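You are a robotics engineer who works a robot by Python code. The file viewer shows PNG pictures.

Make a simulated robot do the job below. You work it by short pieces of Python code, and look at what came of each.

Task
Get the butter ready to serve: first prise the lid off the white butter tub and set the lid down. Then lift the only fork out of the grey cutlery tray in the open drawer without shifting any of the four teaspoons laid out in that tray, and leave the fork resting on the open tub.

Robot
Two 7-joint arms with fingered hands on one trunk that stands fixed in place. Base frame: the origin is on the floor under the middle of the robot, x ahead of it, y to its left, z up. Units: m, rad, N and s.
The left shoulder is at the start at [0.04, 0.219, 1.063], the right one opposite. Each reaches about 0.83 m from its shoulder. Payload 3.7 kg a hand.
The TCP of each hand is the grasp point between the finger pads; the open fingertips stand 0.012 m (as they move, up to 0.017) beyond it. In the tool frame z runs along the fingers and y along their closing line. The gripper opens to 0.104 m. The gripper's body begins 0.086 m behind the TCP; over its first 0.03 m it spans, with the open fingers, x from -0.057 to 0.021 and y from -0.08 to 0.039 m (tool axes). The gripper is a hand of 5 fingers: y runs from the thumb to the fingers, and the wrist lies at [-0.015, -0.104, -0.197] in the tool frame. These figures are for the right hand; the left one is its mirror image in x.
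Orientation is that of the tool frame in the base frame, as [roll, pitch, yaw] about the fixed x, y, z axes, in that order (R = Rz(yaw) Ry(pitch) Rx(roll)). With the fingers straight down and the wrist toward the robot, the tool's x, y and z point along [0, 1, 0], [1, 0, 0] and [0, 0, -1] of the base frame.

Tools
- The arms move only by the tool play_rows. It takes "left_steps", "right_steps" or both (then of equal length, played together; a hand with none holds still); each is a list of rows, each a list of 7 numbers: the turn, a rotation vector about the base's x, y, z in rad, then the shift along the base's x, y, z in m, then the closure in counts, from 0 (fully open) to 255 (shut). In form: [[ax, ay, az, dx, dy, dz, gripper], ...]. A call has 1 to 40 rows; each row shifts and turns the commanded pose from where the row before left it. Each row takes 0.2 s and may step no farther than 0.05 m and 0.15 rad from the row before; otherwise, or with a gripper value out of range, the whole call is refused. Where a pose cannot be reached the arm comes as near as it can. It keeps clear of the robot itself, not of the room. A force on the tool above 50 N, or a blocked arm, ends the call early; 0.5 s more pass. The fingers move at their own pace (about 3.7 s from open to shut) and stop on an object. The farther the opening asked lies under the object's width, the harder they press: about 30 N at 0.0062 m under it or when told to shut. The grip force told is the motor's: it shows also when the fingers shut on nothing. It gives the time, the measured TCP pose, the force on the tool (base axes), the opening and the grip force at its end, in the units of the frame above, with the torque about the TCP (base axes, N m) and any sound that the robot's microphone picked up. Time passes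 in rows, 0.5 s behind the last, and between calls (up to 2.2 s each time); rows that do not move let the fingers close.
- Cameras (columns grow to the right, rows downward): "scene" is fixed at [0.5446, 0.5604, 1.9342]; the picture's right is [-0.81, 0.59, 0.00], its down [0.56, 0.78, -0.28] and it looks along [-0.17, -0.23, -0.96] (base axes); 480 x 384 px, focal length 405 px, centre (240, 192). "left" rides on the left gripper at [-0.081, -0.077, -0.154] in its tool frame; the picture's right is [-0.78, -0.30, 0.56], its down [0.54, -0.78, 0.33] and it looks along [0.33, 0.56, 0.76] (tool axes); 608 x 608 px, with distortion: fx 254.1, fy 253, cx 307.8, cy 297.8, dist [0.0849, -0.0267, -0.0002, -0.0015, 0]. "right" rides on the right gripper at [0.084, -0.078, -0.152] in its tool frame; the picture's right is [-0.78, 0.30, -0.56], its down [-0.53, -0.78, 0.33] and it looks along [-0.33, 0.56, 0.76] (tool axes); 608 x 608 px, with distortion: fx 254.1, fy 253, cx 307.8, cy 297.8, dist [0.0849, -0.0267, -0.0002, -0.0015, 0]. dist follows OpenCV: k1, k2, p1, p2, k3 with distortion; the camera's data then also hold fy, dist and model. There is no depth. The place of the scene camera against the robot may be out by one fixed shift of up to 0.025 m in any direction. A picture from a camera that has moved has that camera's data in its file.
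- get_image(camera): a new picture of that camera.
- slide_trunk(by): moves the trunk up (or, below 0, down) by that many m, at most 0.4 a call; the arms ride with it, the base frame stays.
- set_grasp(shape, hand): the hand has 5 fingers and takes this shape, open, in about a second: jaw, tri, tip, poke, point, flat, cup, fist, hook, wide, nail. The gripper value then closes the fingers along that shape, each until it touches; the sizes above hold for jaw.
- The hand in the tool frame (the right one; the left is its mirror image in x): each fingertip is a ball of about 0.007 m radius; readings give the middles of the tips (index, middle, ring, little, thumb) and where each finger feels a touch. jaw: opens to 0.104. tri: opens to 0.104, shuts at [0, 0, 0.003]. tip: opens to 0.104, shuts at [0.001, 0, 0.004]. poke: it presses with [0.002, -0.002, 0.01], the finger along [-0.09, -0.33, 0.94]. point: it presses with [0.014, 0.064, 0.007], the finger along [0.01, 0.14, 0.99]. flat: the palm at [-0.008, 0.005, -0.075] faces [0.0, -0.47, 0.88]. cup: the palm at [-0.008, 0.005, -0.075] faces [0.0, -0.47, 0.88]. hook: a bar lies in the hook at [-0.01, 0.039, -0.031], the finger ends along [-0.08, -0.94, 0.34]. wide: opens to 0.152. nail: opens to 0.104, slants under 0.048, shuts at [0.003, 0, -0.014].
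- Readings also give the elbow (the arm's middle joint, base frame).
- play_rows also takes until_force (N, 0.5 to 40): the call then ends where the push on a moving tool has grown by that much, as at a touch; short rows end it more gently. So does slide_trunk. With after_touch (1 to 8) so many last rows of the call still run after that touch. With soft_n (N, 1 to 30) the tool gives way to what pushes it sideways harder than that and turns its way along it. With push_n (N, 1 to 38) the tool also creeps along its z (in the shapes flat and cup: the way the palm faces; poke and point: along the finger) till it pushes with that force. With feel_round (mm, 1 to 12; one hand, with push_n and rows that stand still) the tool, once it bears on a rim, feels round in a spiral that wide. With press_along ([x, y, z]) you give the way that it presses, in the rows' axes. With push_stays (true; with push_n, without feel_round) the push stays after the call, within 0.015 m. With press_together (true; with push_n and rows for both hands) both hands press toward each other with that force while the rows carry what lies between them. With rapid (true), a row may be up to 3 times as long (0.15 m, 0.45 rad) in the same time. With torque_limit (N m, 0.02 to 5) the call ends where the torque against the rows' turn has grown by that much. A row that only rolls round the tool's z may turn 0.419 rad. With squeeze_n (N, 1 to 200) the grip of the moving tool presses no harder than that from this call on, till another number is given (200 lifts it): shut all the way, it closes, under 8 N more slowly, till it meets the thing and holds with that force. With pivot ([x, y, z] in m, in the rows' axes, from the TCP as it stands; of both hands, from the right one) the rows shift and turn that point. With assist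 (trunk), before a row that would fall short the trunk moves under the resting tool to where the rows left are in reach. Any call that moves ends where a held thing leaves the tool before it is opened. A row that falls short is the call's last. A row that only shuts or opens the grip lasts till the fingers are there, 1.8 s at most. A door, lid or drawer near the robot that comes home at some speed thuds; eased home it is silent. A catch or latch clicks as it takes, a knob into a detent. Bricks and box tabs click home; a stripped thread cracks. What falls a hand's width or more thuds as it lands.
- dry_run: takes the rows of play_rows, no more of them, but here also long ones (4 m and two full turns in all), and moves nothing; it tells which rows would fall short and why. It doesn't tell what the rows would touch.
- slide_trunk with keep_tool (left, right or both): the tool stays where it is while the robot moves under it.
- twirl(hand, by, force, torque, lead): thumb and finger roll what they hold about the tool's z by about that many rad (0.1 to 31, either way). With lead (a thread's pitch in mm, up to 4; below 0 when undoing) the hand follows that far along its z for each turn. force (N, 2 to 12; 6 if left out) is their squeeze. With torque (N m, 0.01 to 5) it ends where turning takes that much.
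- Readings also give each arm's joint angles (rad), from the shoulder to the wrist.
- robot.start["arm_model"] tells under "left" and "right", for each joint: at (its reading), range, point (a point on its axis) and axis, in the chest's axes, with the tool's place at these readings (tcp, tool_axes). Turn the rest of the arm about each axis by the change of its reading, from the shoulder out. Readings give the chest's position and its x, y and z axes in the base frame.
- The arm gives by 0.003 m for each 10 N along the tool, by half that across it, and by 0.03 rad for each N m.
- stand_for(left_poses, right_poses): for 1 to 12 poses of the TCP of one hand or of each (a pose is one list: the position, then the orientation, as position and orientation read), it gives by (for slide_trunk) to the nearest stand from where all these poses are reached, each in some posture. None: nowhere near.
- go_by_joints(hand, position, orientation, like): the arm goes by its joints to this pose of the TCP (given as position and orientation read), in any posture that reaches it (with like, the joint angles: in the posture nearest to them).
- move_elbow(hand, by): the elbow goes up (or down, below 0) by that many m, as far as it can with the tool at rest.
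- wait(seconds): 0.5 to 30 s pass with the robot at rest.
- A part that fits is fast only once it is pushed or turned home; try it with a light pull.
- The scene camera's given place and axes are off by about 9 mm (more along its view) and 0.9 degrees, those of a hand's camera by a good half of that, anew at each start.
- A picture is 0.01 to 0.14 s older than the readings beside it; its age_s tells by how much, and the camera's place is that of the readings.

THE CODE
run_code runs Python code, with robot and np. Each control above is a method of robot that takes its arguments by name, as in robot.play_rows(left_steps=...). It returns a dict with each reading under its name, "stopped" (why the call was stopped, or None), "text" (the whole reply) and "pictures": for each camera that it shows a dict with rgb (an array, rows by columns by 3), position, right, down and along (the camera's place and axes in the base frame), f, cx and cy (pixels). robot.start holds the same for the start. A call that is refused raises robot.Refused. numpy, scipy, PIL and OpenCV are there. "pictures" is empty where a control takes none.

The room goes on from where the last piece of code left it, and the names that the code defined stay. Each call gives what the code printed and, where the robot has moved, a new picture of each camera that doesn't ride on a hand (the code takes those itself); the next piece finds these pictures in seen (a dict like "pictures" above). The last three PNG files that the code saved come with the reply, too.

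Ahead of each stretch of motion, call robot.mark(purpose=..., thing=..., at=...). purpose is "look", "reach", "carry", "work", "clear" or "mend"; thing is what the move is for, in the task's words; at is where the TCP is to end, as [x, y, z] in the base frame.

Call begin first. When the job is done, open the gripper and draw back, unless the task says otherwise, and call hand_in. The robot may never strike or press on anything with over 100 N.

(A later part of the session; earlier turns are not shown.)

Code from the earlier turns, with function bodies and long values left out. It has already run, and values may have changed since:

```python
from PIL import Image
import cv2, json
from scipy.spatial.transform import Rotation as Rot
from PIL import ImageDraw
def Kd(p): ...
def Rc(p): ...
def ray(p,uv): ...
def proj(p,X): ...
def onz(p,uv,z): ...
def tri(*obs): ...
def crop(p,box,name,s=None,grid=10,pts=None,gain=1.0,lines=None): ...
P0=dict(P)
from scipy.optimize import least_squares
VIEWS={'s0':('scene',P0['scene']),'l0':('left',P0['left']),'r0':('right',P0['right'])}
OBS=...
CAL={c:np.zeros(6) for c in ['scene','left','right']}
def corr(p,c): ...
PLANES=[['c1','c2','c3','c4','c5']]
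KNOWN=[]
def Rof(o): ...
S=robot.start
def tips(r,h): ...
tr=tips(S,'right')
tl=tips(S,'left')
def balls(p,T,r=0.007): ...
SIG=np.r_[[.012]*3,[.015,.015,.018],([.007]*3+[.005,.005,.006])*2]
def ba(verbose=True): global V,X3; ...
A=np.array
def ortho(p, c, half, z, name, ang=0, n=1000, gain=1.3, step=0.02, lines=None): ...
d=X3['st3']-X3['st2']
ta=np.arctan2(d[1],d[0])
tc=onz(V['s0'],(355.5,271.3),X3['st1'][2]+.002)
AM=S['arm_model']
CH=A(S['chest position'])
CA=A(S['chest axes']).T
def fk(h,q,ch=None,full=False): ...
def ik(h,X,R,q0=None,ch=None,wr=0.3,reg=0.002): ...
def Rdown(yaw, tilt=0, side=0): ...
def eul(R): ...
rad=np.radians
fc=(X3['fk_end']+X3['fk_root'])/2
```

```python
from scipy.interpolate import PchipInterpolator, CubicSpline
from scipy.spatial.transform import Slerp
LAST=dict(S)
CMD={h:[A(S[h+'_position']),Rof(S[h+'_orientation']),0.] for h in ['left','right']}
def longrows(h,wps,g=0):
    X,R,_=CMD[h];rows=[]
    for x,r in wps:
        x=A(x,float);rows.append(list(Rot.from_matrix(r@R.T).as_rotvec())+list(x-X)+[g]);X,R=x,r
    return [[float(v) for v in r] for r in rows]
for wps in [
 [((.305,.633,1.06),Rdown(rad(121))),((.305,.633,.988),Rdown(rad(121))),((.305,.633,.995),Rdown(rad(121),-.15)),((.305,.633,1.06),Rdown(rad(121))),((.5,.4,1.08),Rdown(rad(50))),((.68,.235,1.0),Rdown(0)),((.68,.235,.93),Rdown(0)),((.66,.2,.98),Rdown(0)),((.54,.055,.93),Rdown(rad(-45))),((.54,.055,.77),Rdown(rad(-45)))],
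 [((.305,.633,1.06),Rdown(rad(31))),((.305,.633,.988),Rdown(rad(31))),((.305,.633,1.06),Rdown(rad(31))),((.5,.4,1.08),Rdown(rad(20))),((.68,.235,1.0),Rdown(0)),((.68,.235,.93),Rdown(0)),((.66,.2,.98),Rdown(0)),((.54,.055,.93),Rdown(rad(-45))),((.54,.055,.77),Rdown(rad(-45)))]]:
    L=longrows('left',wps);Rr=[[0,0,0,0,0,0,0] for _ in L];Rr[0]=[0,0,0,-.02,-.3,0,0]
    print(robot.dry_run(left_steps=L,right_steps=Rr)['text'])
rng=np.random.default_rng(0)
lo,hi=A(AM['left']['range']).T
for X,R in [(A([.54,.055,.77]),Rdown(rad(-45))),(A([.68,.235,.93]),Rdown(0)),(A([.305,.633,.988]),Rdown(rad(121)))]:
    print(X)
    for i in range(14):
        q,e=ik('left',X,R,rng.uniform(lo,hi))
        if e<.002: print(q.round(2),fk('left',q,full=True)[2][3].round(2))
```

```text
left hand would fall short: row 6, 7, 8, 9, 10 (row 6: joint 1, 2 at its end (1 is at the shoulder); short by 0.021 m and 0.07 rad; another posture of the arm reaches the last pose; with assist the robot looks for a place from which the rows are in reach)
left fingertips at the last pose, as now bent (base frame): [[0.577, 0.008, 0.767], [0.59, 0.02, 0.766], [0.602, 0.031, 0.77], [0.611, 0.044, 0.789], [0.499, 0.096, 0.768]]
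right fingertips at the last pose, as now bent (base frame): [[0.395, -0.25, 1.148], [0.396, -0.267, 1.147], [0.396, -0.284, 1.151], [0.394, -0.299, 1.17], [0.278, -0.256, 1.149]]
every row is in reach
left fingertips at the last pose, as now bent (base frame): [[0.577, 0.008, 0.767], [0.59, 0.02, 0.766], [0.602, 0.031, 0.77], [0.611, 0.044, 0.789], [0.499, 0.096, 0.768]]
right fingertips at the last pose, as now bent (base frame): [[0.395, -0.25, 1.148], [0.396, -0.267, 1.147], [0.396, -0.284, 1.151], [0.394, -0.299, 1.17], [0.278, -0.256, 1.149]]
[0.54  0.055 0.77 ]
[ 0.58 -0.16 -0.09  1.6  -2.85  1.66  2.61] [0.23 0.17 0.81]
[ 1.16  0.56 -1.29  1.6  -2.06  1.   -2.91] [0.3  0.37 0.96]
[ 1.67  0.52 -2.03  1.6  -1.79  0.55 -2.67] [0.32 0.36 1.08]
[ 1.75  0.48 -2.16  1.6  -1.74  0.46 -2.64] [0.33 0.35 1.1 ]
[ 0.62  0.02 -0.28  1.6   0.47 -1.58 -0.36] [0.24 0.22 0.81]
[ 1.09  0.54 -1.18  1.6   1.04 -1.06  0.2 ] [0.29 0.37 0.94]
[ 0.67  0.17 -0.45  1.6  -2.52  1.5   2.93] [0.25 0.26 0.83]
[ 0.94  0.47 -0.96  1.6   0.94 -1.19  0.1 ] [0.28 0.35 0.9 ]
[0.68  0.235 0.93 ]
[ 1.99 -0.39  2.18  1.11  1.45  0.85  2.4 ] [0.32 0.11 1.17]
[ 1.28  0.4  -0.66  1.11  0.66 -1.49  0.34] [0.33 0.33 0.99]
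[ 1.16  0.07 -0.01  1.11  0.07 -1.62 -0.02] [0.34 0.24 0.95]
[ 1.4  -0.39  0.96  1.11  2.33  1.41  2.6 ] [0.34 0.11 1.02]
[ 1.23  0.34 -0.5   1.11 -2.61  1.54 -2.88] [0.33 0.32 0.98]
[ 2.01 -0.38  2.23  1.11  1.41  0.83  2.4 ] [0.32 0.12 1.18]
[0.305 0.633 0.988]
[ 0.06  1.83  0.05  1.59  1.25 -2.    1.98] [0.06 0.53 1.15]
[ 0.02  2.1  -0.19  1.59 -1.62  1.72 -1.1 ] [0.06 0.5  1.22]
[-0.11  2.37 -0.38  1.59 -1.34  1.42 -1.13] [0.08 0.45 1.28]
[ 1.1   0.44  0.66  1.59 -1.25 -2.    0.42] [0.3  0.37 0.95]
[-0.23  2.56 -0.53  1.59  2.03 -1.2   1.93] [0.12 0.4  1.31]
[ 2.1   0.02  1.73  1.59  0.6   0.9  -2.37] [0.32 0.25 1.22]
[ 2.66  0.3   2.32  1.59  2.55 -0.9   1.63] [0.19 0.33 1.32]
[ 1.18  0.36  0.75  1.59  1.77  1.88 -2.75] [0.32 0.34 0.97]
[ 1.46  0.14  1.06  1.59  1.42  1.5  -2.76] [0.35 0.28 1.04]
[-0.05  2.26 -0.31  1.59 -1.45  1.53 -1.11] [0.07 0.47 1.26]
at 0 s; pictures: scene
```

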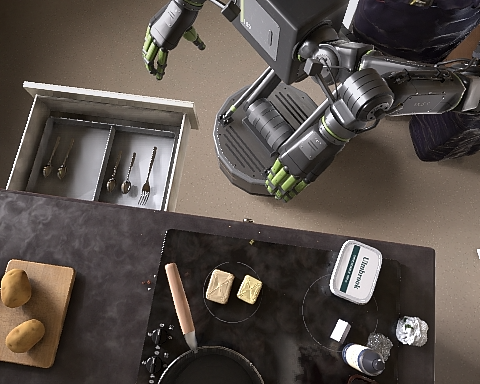

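```python
for dz in [0,.06,.1,.15]:
    o=A([0,0,dz])
    wps=[((.305,.633,1.05),Rdown(rad(-59))),((.305,.633,.988),Rdown(rad(-59))),((.305,.633,.995),Rdown(rad(-59),-.15)),((.305,.633,1.04),Rdown(rad(-59),-.1)),((.5,.4,1.06),Rdown(rad(-45))),((.68,.235,1.0),Rdown(rad(-20))),((.68,.235,.93),Rdown(rad(-20))),((.66,.2,.98),Rdown(rad(-20))),((.54,.055,.93),Rdown(rad(-45))),((.54,.055,.77),Rdown(rad(-45))),((.51,.04,.95),Rdown(rad(-45))),((.45,.3,1.05),Rdown(rad(-10))),((.305,.633,1.04),Rdown(rad(31))),((.305,.633,1.0),Rdown(rad(31)))]
    wps=[(A(x)-o,r) for x,r in wps]
    L=longrows('left',wps)
    print(dz,robot.dry_run(left_steps=L)['text'].split('\n')[0])
    Rr=[[0,0,0,0,0,0,0] for _ in L];Rr[0]=[0,0,0,-.02,-.25,0,0]
    print(dz,robot.dry_run(left_steps=L,right_steps=Rr)['text'].split('\n')[0])
print(tri((V['l0'],(306.7,195)),(V['r0'],(84,15))))
crop(V['s0'],(310,300,440,384),'a.png',gain=1.5)
crop(V['r0'],(230,230,470,490),'b.png',gain=1.7)
```

```text
0 left hand would fall short: row 6, 7, 8, 9, 10, 11 (row 6: joint 1, 2 at its end (1 is at the shoulder); short by 0.017 m and 0.035 rad; another posture of the arm reaches the last pose; with assist the robot looks for a place from which the rows are in reach)
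0 left hand would fall short: row 6, 7, 8, 9, 10, 11 (row 6: joint 1, 2 at its end (1 is at the shoulder); short by 0.017 m and 0.035 rad; another posture of the arm reaches the last pose; with assist the robot looks for a place from which the rows are in reach)
0.06 every row is in reach
0.06 every row is in reach
0.1 every row is in reach
0.1 every row is in reach
0.15 every row is in reach
0.15 every row is in reach
(array([0.629 , 0.3784, 1.038 ]), [0.0006156858642371816, 0.0006156858642370602])
at 0 s; pictures: scene, a.png, b.png
```

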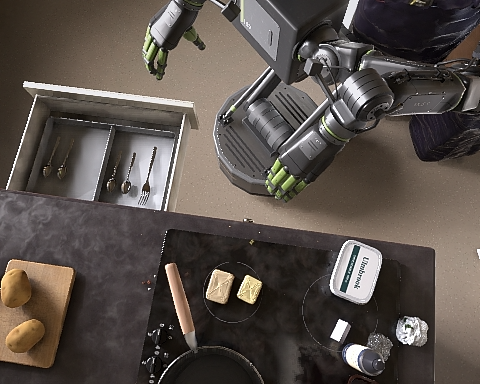

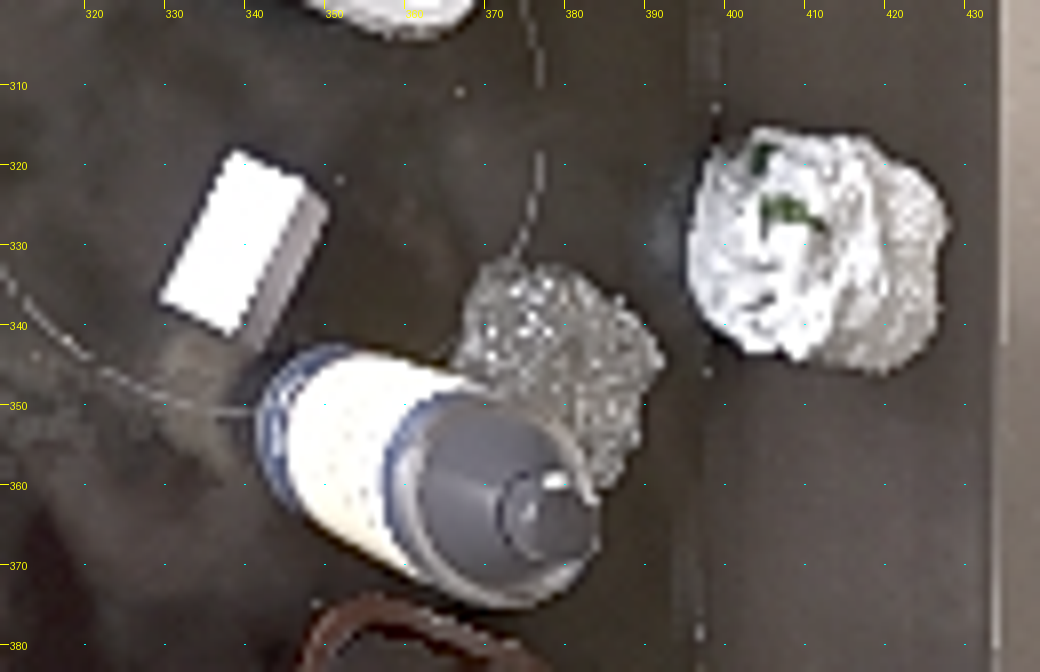

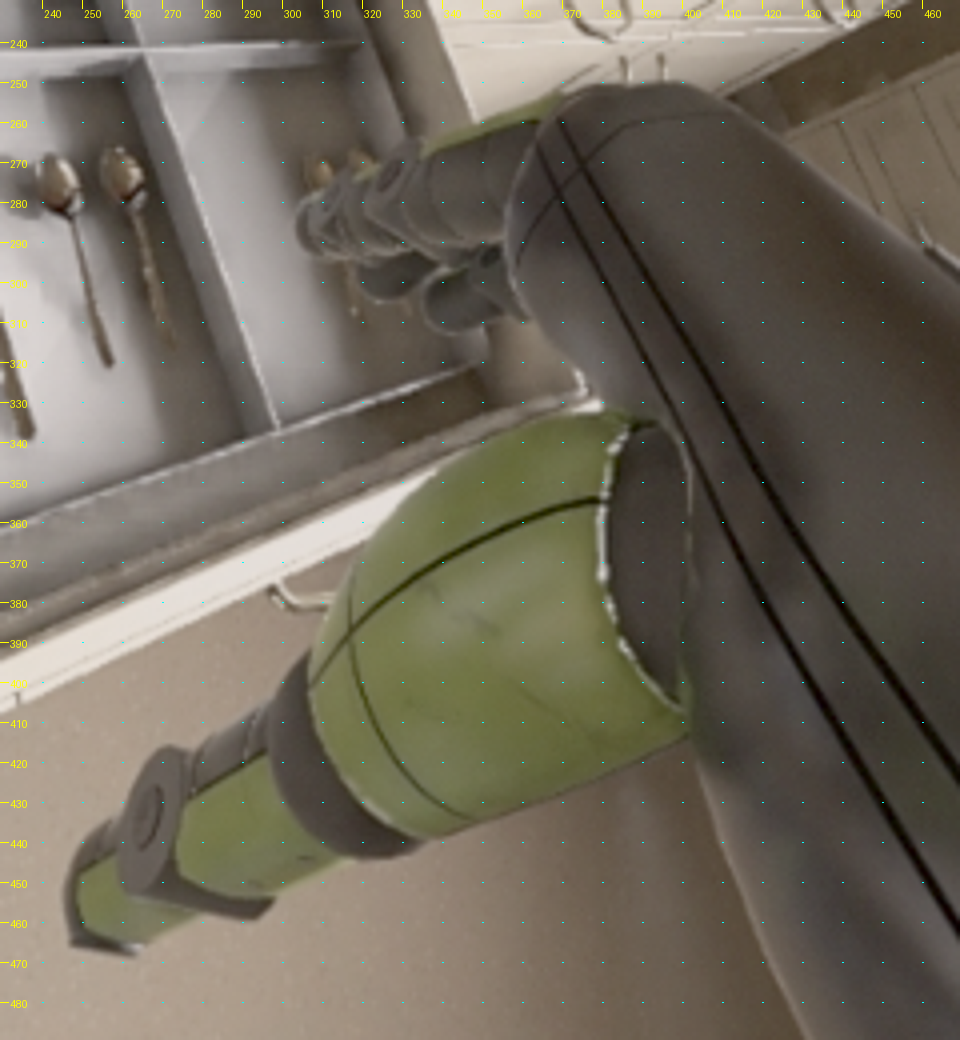

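```python
def show(r,hs=('left',)):
    global LAST
    LAST=r
    print('t',r.get('t'),'stopped',r['stopped'])
    for l in r['text'].split('\n'):
        if l.startswith('right_') and 'right' not in hs: continue
        if l.startswith(('chest axes','t:')): continue
        print('  ',l)
def sync(r,h='left'):
    CMD[h][0]=A(r[h+'_position']);CMD[h][1]=Rof(r[h+'_orientation'])
from scipy.spatial.transform import RotationSpline
def path(h,wps,g=None,v=.035,w=.11,n=None,ease=True):
    X,R,g0=CMD[h];g=g0 if g is None else g
    Xs=A([X]+[A(x,float) for x,_ in wps]);Rs=[R]+[r for _,r in wps]
    rv=A([Rot.from_matrix(r@R.T).as_rotvec() for r in Rs])
    d=[max(np.linalg.norm(Xs[i+1]-Xs[i])/v,Rot.from_matrix(Rs[i+1]@Rs[i].T).magnitude()/w,1e-3) for i in range(len(wps))]
    T=np.r_[0,np.cumsum(d)]
    if n is None: n=int(np.ceil(T[-1]))+(2 if ease else 0)
    wt=np.ones(n)
    if ease and n>=4: wt[0]=wt[-1]=.33;wt[1]=wt[-2]=.7
    s=np.r_[0,np.cumsum(wt)]/wt.sum()*T[-1]
    Xi=PchipInterpolator(T,Xs)(s);Ri=[Rot.from_rotvec(a).as_matrix()@R for a in PchipInterpolator(T,rv)(s)]
    rows=[[float(a) for a in np.r_[Rot.from_matrix(Ri[i+1]@Ri[i].T).as_rotvec(),Xi[i+1]-Xi[i],g]] for i in range(n)]
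    return rows,[Xi[-1],Ri[-1],g],(Xi,Ri)
def go(wps,h='left',g=None,v=.035,w=.11,n=None,ease=True,hold=0,**kw):
    rows,end,_=path(h,wps,g,v,w,n,ease)
    rows+= [[0,0,0,0,0,0,float(end[2])]]*hold
    r=robot.play_rows(**{h+'_steps':rows},**kw);CMD[h]=end
    if r['stopped'] or 'push_n' in kw or 'soft_n' in kw: sync(r,h)
    show(r,(h,));return r
def snap(cam,key):
    p=robot.get_image(camera=cam)['pictures'][cam];VIEWS[key]=(cam,p);V[key]=corr(p,CAL[cam]);return V[key]
TC=A([.305,.633,.991])
robot.mark(purpose='reach',thing='lid of the white butter tub',at=[.305,.633,.988])
r=robot.slide_trunk(by=.11,keep_tool='left');show(r,('left','right'));sync(r);sync(r,'right')
rows,_,_=path('left',[((.303,.632,1.04),Rdown(rad(-59)))],g=45)
dr=robot.dry_run(left_steps=rows)['text'];print(dr)
if dr.startswith('every'):
    r=robot.set_grasp(shape='wide',hand='left');show(r)
    r=go([((.303,.632,1.04),Rdown(rad(-59)))],g=45)
    p=snap('left','l1');snap('scene','s1');snap('right','r1')
    crop(p,(0,0,608,608),'a.png',s=2,grid=50,lines=balls(p,tips(r,'left')))
```

```text
t 2.1 stopped None
   left_position: [0.3203, 0.3974, 1.1579]
   left_orientation: [-3.141, 0.003, 1.572]
   left_ft_force: [0.5, -0.7, 0.0]
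   left_moment: [-0.02, -0.01, -0.06]
   left_opening: 0.1036
   left_grasp_force: 0.1
   left_shape: jaw
   left_fingertips: [[-0.0066, 0.0585, 0.0023], [0.0113, 0.0587, 0.0042], [0.0282, 0.0605, 0.0004], [0.0429, 0.0576, -0.0189], [-0.0001, -0.0586, 0.0027]]
   left_joint angles: [0.85, 2.044, -0.363, 2.185, 1.894, -1.208, 0.421]
   left_elbow: [-0.0512, 0.5071, 1.2798]
   right_position: [0.3574, 0.0449, 1.2603]
   right_orientation: [-3.141, 0.002, 1.572]
   right_ft_force: [0.3, -0.2, 0.8]
   right_moment: [-0.01, 0.0, 0.02]
   right_opening: 0.1036
   right_grasp_force: 0.0
   right_shape: jaw
   right_fingertips: [[0.0057, 0.0571, 0.0022], [-0.0103, 0.059, 0.0036], [-0.0277, 0.0592, -0.0002], [-0.0424, 0.0571, -0.0191], [0.0002, -0.0586, 0.0016]]
   right_joint angles: [2.44, 0.197, -1.503, 1.7, -1.339, 1.653, -1.621]
   right_elbow: [0.2429, -0.2629, 1.4149]
   trunk travel left (down, up): [-0.41, 0.061]
   chest position: [0.0003, 0.0025, 1.1734]
every row is in reach
left fingertips at the last pose, as now bent (base frame): [[0.327, 0.577, 1.039], [0.342, 0.585, 1.038], [0.357, 0.593, 1.042], [0.368, 0.603, 1.061], [0.272, 0.68, 1.04]]
t 3.0 stopped None
   left_position: [0.3195, 0.3961, 1.158]
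   left_orientation: [-3.141, 0.003, 1.572]
   left_ft_force: [-0.2, -0.4, 0.3]
   left_moment: [0.01, -0.02, 0.02]
   left_opening: 0.149
   left_grasp_force: 0.1
   left_shape: wide
   left_fingertips: [[-0.0061, 0.0824, -0.0117], [0.0104, 0.0818, -0.012], [0.0284, 0.0791, -0.0144], [0.0446, 0.0737, -0.0325], [-0.0003, -0.0834, -0.0136]]
   left_joint angles: [0.848, 2.046, -0.358, 2.183, 1.895, -1.21, 0.419]
   left_elbow: [-0.0514, 0.5044, 1.2791]
   trunk travel left (down, up): [-0.41, 0.061]
   chest position: [0.0003, 0.0025, 1.1731]
t 6.7 stopped None
   left_position: [0.3015, 0.6309, 1.0431]
   left_orientation: [-3.139, -0.002, 0.54]
   left_ft_force: [1.2, -0.1, -0.4]
   left_moment: [-0.02, -0.02, -0.03]
   left_opening: 0.1254
   left_grasp_force: 0.0
   left_shape: wide
   left_fingertips: [[-0.0059, 0.0689, -0.0039], [0.0121, 0.0696, -0.0024], [0.0282, 0.0696, -0.0052], [0.0426, 0.0677, -0.0262], [0.0002, -0.0698, -0.004]]
   left_joint angles: [1.152, 1.634, -0.929, 1.0, 2.128, -1.787, -1.527]
   left_elbow: [0.0411, 0.5385, 1.1855]
   left joints allow a turn about the tool's z of: [0.175, -4.887]
   trunk travel left (down, up): [-0.41, 0.061]
   chest position: [0.0013, 0.0026, 1.1723]
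at 7 s; pictures: scene, a.png
```

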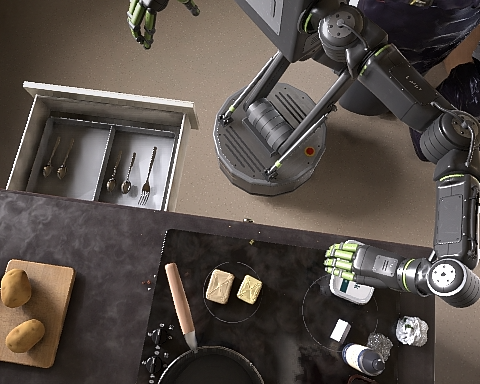

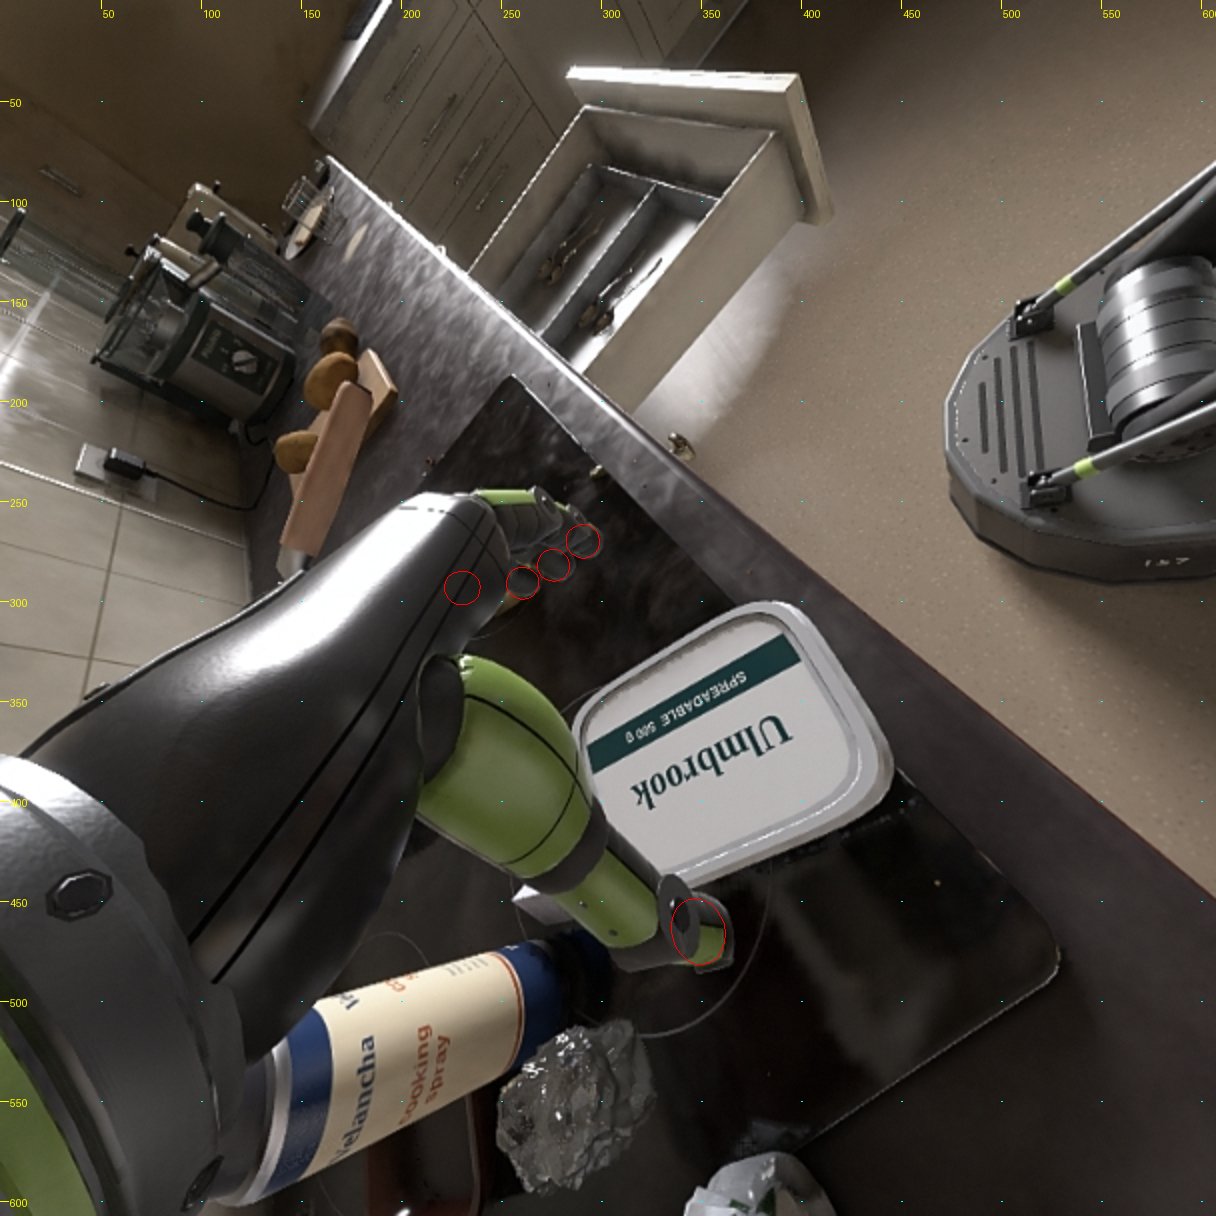

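```python
crop(V['l1'],(270,285,480,495),'a.png',gain=1.2)
crop(V['l1'],(200,160,380,300),'b.png',gain=1.6)
crop(V['l1'],(270,20,430,180),'c.png',gain=1.4)
print(VIEWS['l1'][1]['position'],VIEWS['l1'][1]['age_s'])
```

```text
[0.1919 0.6536 1.1974] 0.053
at 7 s; pictures: a.png, b.png, c.png
```

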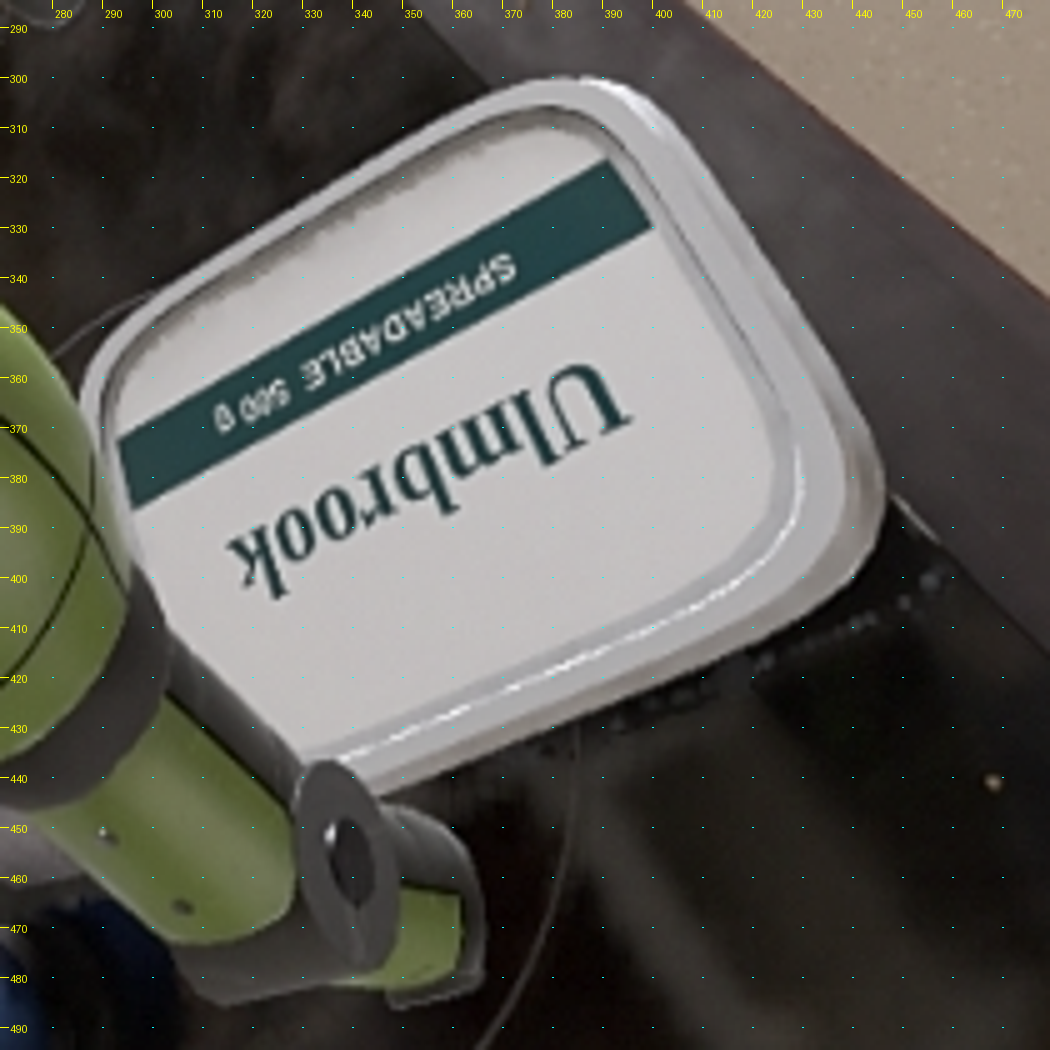

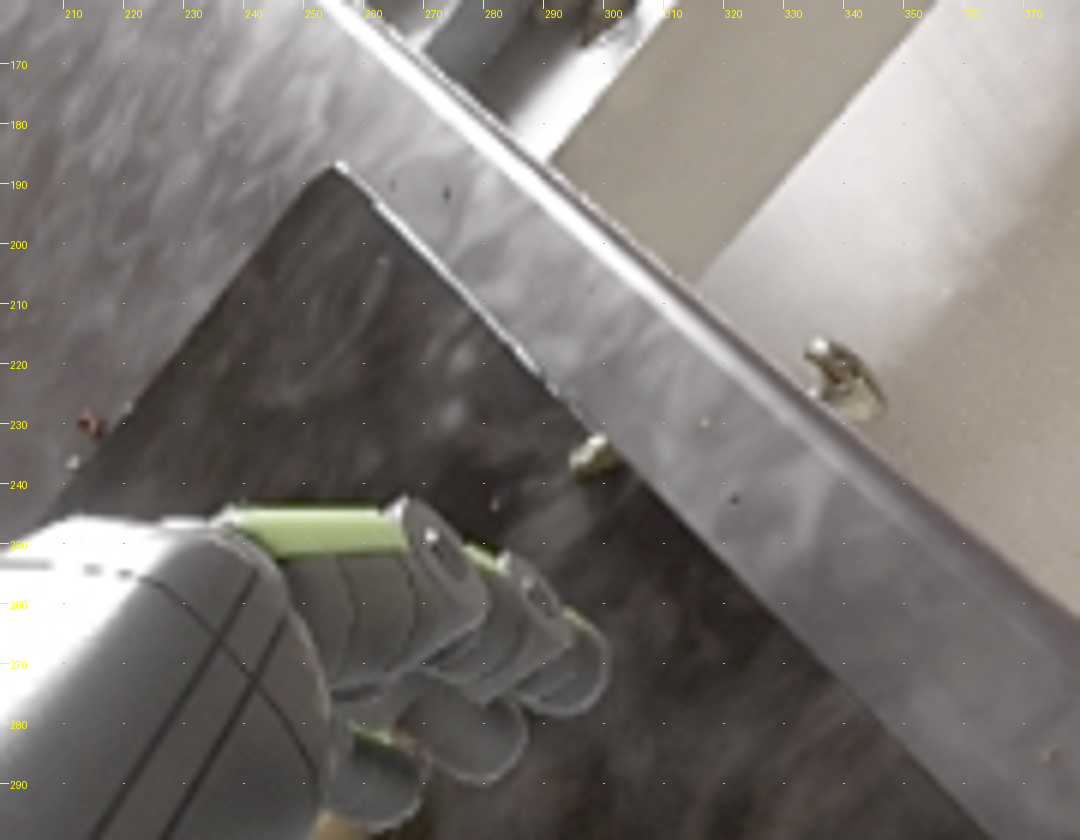

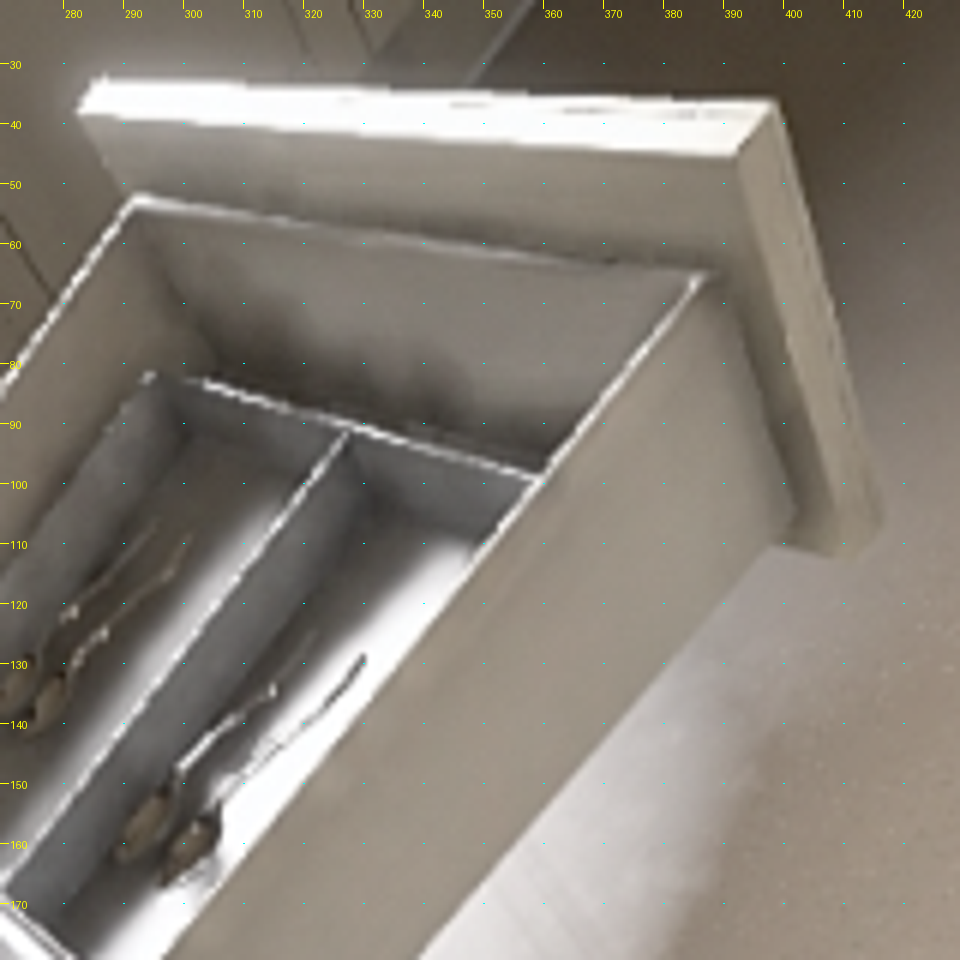

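```python
crop(V['r1'],(0,90,220,290),'a.png',gain=1.6,pts=proj(V['r1'],list(X3.values())))
crop(V['r1'],(150,250,330,450),'b.png',gain=1.4,pts=proj(V['r1'],list(X3.values())))
crop(V['s1'],(310,230,420,320),'c.png',gain=1.4,lines=balls(V['s1'],tips(LAST,'left')))
for n in X3: print(n,proj(V['l1'],X3[n])[0].round(1),proj(V['r1'],X3[n])[0].round(1))
```

```text
w1 [219.5 224.3] [127.9 159.8]
w2 [210.1 233.4] [127.5 146.1]
red [211.4 225.7] [139.9 153.4]
c1 [295.9 202.7] [ 14.7 226.1]
c2 [315.  224.7] [-72.4 222.5]
c3 [238.8 181.6] [173.3 206.5]
c4 [259.5 161.3] [171.2 234.3]
h1 [237.5 215.7] [102.7 175.7]
c5 [263.  186.1] [118.  217.8]
h2 [261.5 199.3] [ 86.6 204.1]
green [296.  230.8] [-59.3 200.2]
st1 [387.9 307.3] [5479.9 1075. ]
st2 [397.2 320.7] [8507.6 1505.9]
st3 [293.7 378.9] [3288.  1218.6]
sp_end [328.8 124.5] [239.5 333.5]
fk_end [348.4 121.2] [220.2 350.2]
fk_root [310.3 167.8] [203.9 296.3]
divx [266.9 166.3] [248.1 261.5]
divf [325.9  88. ] [277.3 346.8]
df1 [398.8  34.8] [194.  417.2]
df2 [391.5  43.7] [192.2 407.3]
at 7 s; pictures: a.png, b.png, c.png
```

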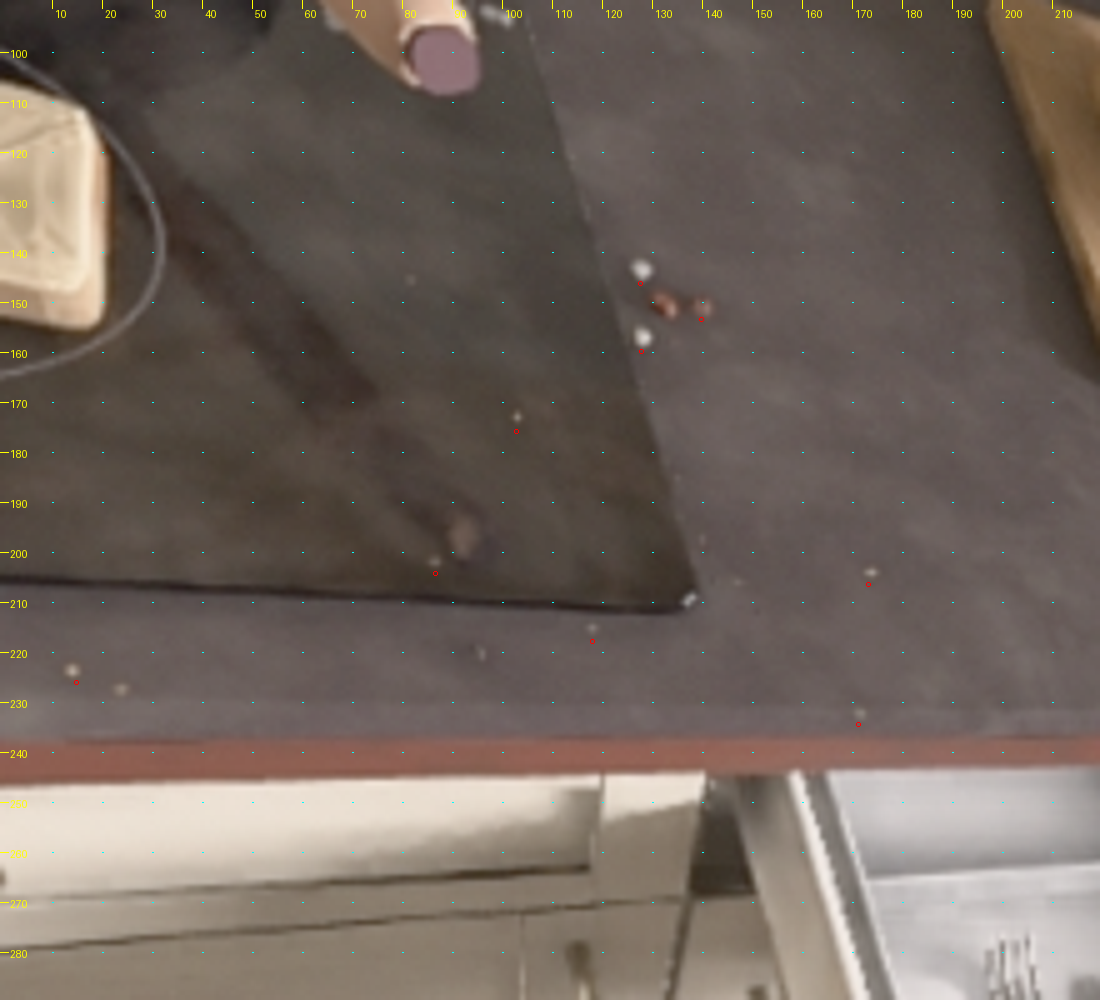

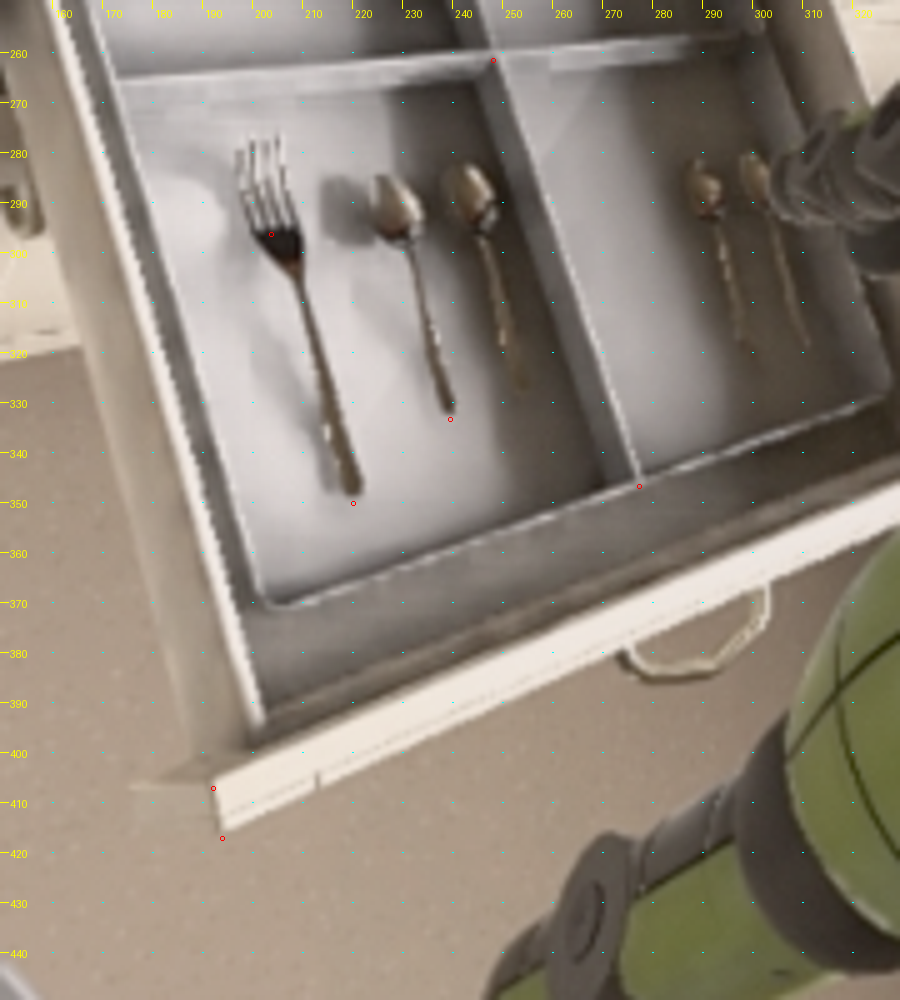

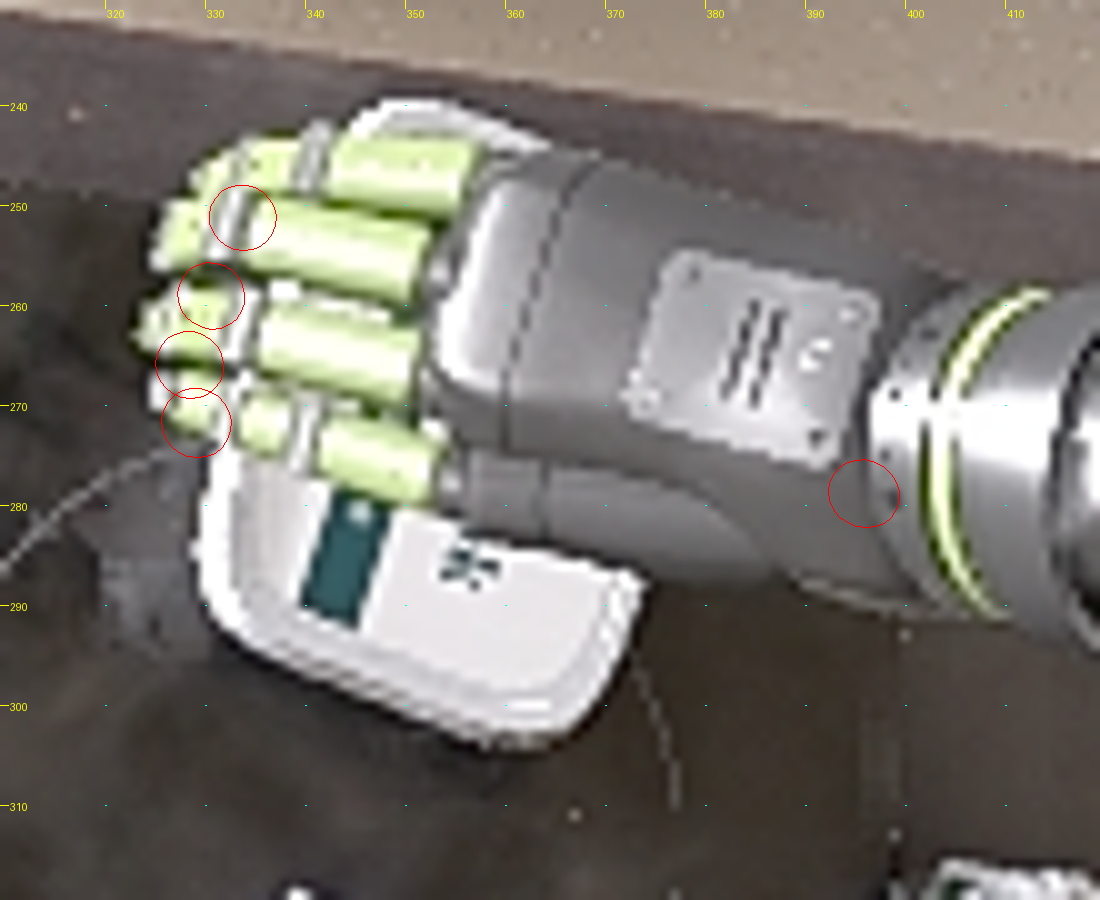

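```python
def add(v,**k):
    for n,uv in k.items(): OBS.setdefault(n,{})[v]=uv
add('l1',st1=(391.3,315.8),st2=(400.2,329.8),st3=(296.2,387),st4=(292.8,372.3),green=(298,235.3),w2=(211.5,236.5),red=(213.5,228.8),c2=(317,229.8),h2=(263.2,202.8),df1=(398.7,36.5),df2=(391.8,45.3),divf=(327.7,90.7),sp_end=(330.5,128.3),c5=(265,190))
add('s0',st4=(339.3,290.3))
add('r1',w1=(128.2,157),w2=(128,143.5),red=(140.2,151.1),h1=(103,172.8),h2=(86.5,201.9),c5=(118,215.1),c3=(173.8,204),c4=(171.7,232.1),c1=(14,223.5),fk_end=(220.5,348.7),sp_end=(239.8,332.3),divf=(277.8,345.3),divx=(248.3,259.8),df1=(194,416.2),df2=(192.2,406),fk_root=(204.3,295))
t1=tips(LAST,'left')
KNOWN+= [('l1',A((292.7,270.5)),t1[0],2),('l1',A((279,282)),t1[1],2),('l1',A((262,290)),t1[2],2),('l1',A((351,468)),t1[4],5)]
PLANES[1]=['st1','st2','st3','st4']
def ba(verbose=True):
    names=[n for n in OBS if len(OBS[n])>1]; cams=['scene','left','right']
    hv=[v for v in VIEWS if VIEWS[v][0]!='scene' and any(v in OBS[n] for n in names)]
    X0=[tri(*[(corr(VIEWS[v][1],CAL[VIEWS[v][0]]),uv) for v,uv in OBS[n].items()])[0] for n in names]
    sig=np.r_[SIG,([.004]*3+[.0012]*3)*len(hv)];m=len(sig)
    x0=np.r_[np.ravel([CAL[c] for c in cams]),np.zeros(6*len(hv)),np.ravel(X0)]
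    def views(x):
        cal={c:x[6*i:6*i+6] for i,c in enumerate(cams)}
        V0={k:corr(p,cal[c]) for k,(c,p) in VIEWS.items()};V1=dict(V0)
        for i,v in enumerate(hv): V1[v]=corr(V0[v],x[18+6*i:24+6*i])
        return V0,V1
    def res(x):
        V0,V=views(x)
        X=dict(zip(names,x[m:].reshape(-1,3))); r=[x[:m]/sig]
        for v in V:
            ns=[n for n in names if v in OBS[n]]
            if ns: r.append(((proj(V[v],[X[n] for n in ns])-np.array([OBS[n][v] for n in ns]))/.5).ravel())
        for pl in PLANES:
            z=np.array([X[n][2] for n in pl]); r.append((z-z.mean())/.0005)
        for v,uv,XX,s in KNOWN: r.append((proj(V0[v],XX)[0]-uv)/s)
        return np.concatenate(r)
    s=least_squares(res,x0,loss='soft_l1',f_scale=2,x_scale=np.r_[sig,[.005]*(3*len(names))],max_nfev=40)
    for i,c in enumerate(cams): CAL[c]=s.x[6*i:6*i+6]
    global V,X3,V0
    V0,V=views(s.x)
    X3=dict(zip(names,s.x[m:].reshape(-1,3)))
    if verbose:
        print(CAL,s.cost,dict(zip(hv,s.x[18:m].reshape(-1,6))))
        for n in names: print(n,X3[n],{v:round(float(np.linalg.norm(proj(V[v],X3[n])[0]-uv)),1) for v,uv in OBS[n].items()})
        print([(v,(proj(V0[v],XX)[0]-uv).round(1)) for v,uv,XX,s in KNOWN])
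ba()
d=X3['st3']-X3['st2'];ta=np.arctan2(d[1],d[0]);print(np.degrees(ta))
zt=X3['st1'][2]+.003
ortho(V['l1'],TC,.09,zt,'a.png',ta,step=.01,gain=.8)
ortho(V['l0'],TC,.09,zt,'b.png',ta,step=.01,gain=.6)
```

```text
{'scene': array([-0.0019, -0.0005,  0.0165, -0.0216,  0.0098,  0.0068]), 'left': array([-0.0055, -0.0146,  0.0006, -0.0024, -0.0001,  0.0067]), 'right': array([ 0.0012,  0.0115, -0.0022,  0.0083, -0.0042,  0.0095])} 23.876777845957644 {'l0': array([-0.003 , -0.0016,  0.0014,  0.0002,  0.0004,  0.0005]), 'r0': array([ 0.0016,  0.0015,  0.0011,  0.    , -0.0003, -0.0005]), 'l1': array([ 0.0005, -0.0017, -0.0008, -0.0003, -0.    , -0.0006]), 'r1': array([-0.0019,  0.0003, -0.0018, -0.0002,  0.0003,  0.0007])}
w1 [0.689  0.3575 0.9159] {'s0': 0.3, 'l0': 0.2, 'r0': 0.0, 'r1': 0.1}
w2 [0.7162 0.3753 0.9167] {'s0': 0.0, 'l0': 0.2, 'r0': 0.2, 'l1': 0.4, 'r1': 0.2}
red [0.7194 0.3542 0.9167] {'s0': 0.3, 'l0': 0.4, 'r0': 0.3, 'l1': 0.2, 'r1': 0.2}
c1 [0.4678 0.369  0.9147] {'s0': 0.1, 'l0': 0.1, 'r1': 0.0}
c2 [0.4175 0.427  0.9146] {'s0': 0.2, 'l0': 0.2, 'l1': 0.3}
c3 [0.659  0.2513 0.9147] {'s0': 0.3, 'l0': 0.2, 'r0': 0.2, 'r1': 0.3}
c4 [0.5994 0.2203 0.9147] {'s0': 0.3, 'l0': 0.2, 'r0': 0.0, 'r1': 0.2}
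h1 [0.6219 0.3567 0.9211] {'l0': 0.2, 'r0': 0.2, 'r1': 0.2}
c5 [0.5686 0.2969 0.9147] {'l0': 0.3, 'r0': 0.3, 'l1': 0.2, 'r1': 0.4}
h2 [0.5559 0.3369 0.921 ] {'l0': 0.5, 'r0': 0.2, 'l1': 0.1, 'r1': 0.2}
green [0.4479 0.4353 0.9228] {'s0': 0.3, 'l0': 0.2, 'l1': 0.1}
st1 [0.2685 0.5918 0.9845] {'s0': 0.4, 'l0': 0.4, 'l1': 0.1}
st2 [0.2607 0.6037 0.9843] {'s0': 0.2, 'l0': 0.3, 'l1': 0.1}
st3 [0.3575 0.6622 0.9843] {'s0': 0.1, 'l0': 0.2, 'l1': 0.1}
sp_end [ 0.5485 -0.0249  0.7586] {'s0': 0.1, 'l0': 0.5, 'r0': 0.3, 'l1': 0.3, 'r1': 0.1}
fk_end [ 0.4865 -0.0008  0.7597] {'s0': 0.2, 'r0': 0.2, 'r1': 0.1}
fk_root [0.5904 0.1022 0.7585] {'s0': 0.2, 'l0': 0.2, 'r0': 0.3, 'r1': 0.1}
divx [0.7401 0.0577 0.7896] {'l0': 0.3, 'r0': 0.6, 'r1': 0.2}
divf [ 0.556  -0.1283  0.7897] {'s0': 0.3, 'r0': 0.3, 'l1': 0.5, 'r1': 0.4}
df1 [0.3281 0.0024 0.8697] {'s0': 0.3, 'r0': 0.0, 'l1': 0.4, 'r1': 0.5}
df2 [0.3411 0.0139 0.8693] {'s0': 0.6, 'r0': 0.2, 'l1': 0.2, 'r1': 0.2}
st4 [0.3644 0.6494 0.9844] {'l1': 0.1, 's0': 0.3}
[('s0', array([0.8, 0.4])), ('s0', array([0.3, 1.1])), ('r0', array([1.2, 0.7])), ('r0', array([ 0.1, -1.1])), ('r0', array([ 0.8, -0.1])), ('r0', array([ 2.6, -5.2])), ('l0', array([ 1.6, -1.2])), ('l0', array([ 1.1, -0.1])), ('l0', array([1.6, 0.1])), ('l0', array([-0.1, -3.3])), ('l1', array([-0.5, -0.1])), ('l1', array([-1.4,  0.3])), ('l1', array([0.2, 1.1])), ('l1', array([-1.3, -4.7]))]
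31.14176321055061
at 7 s; pictures: a.png, b.png
```

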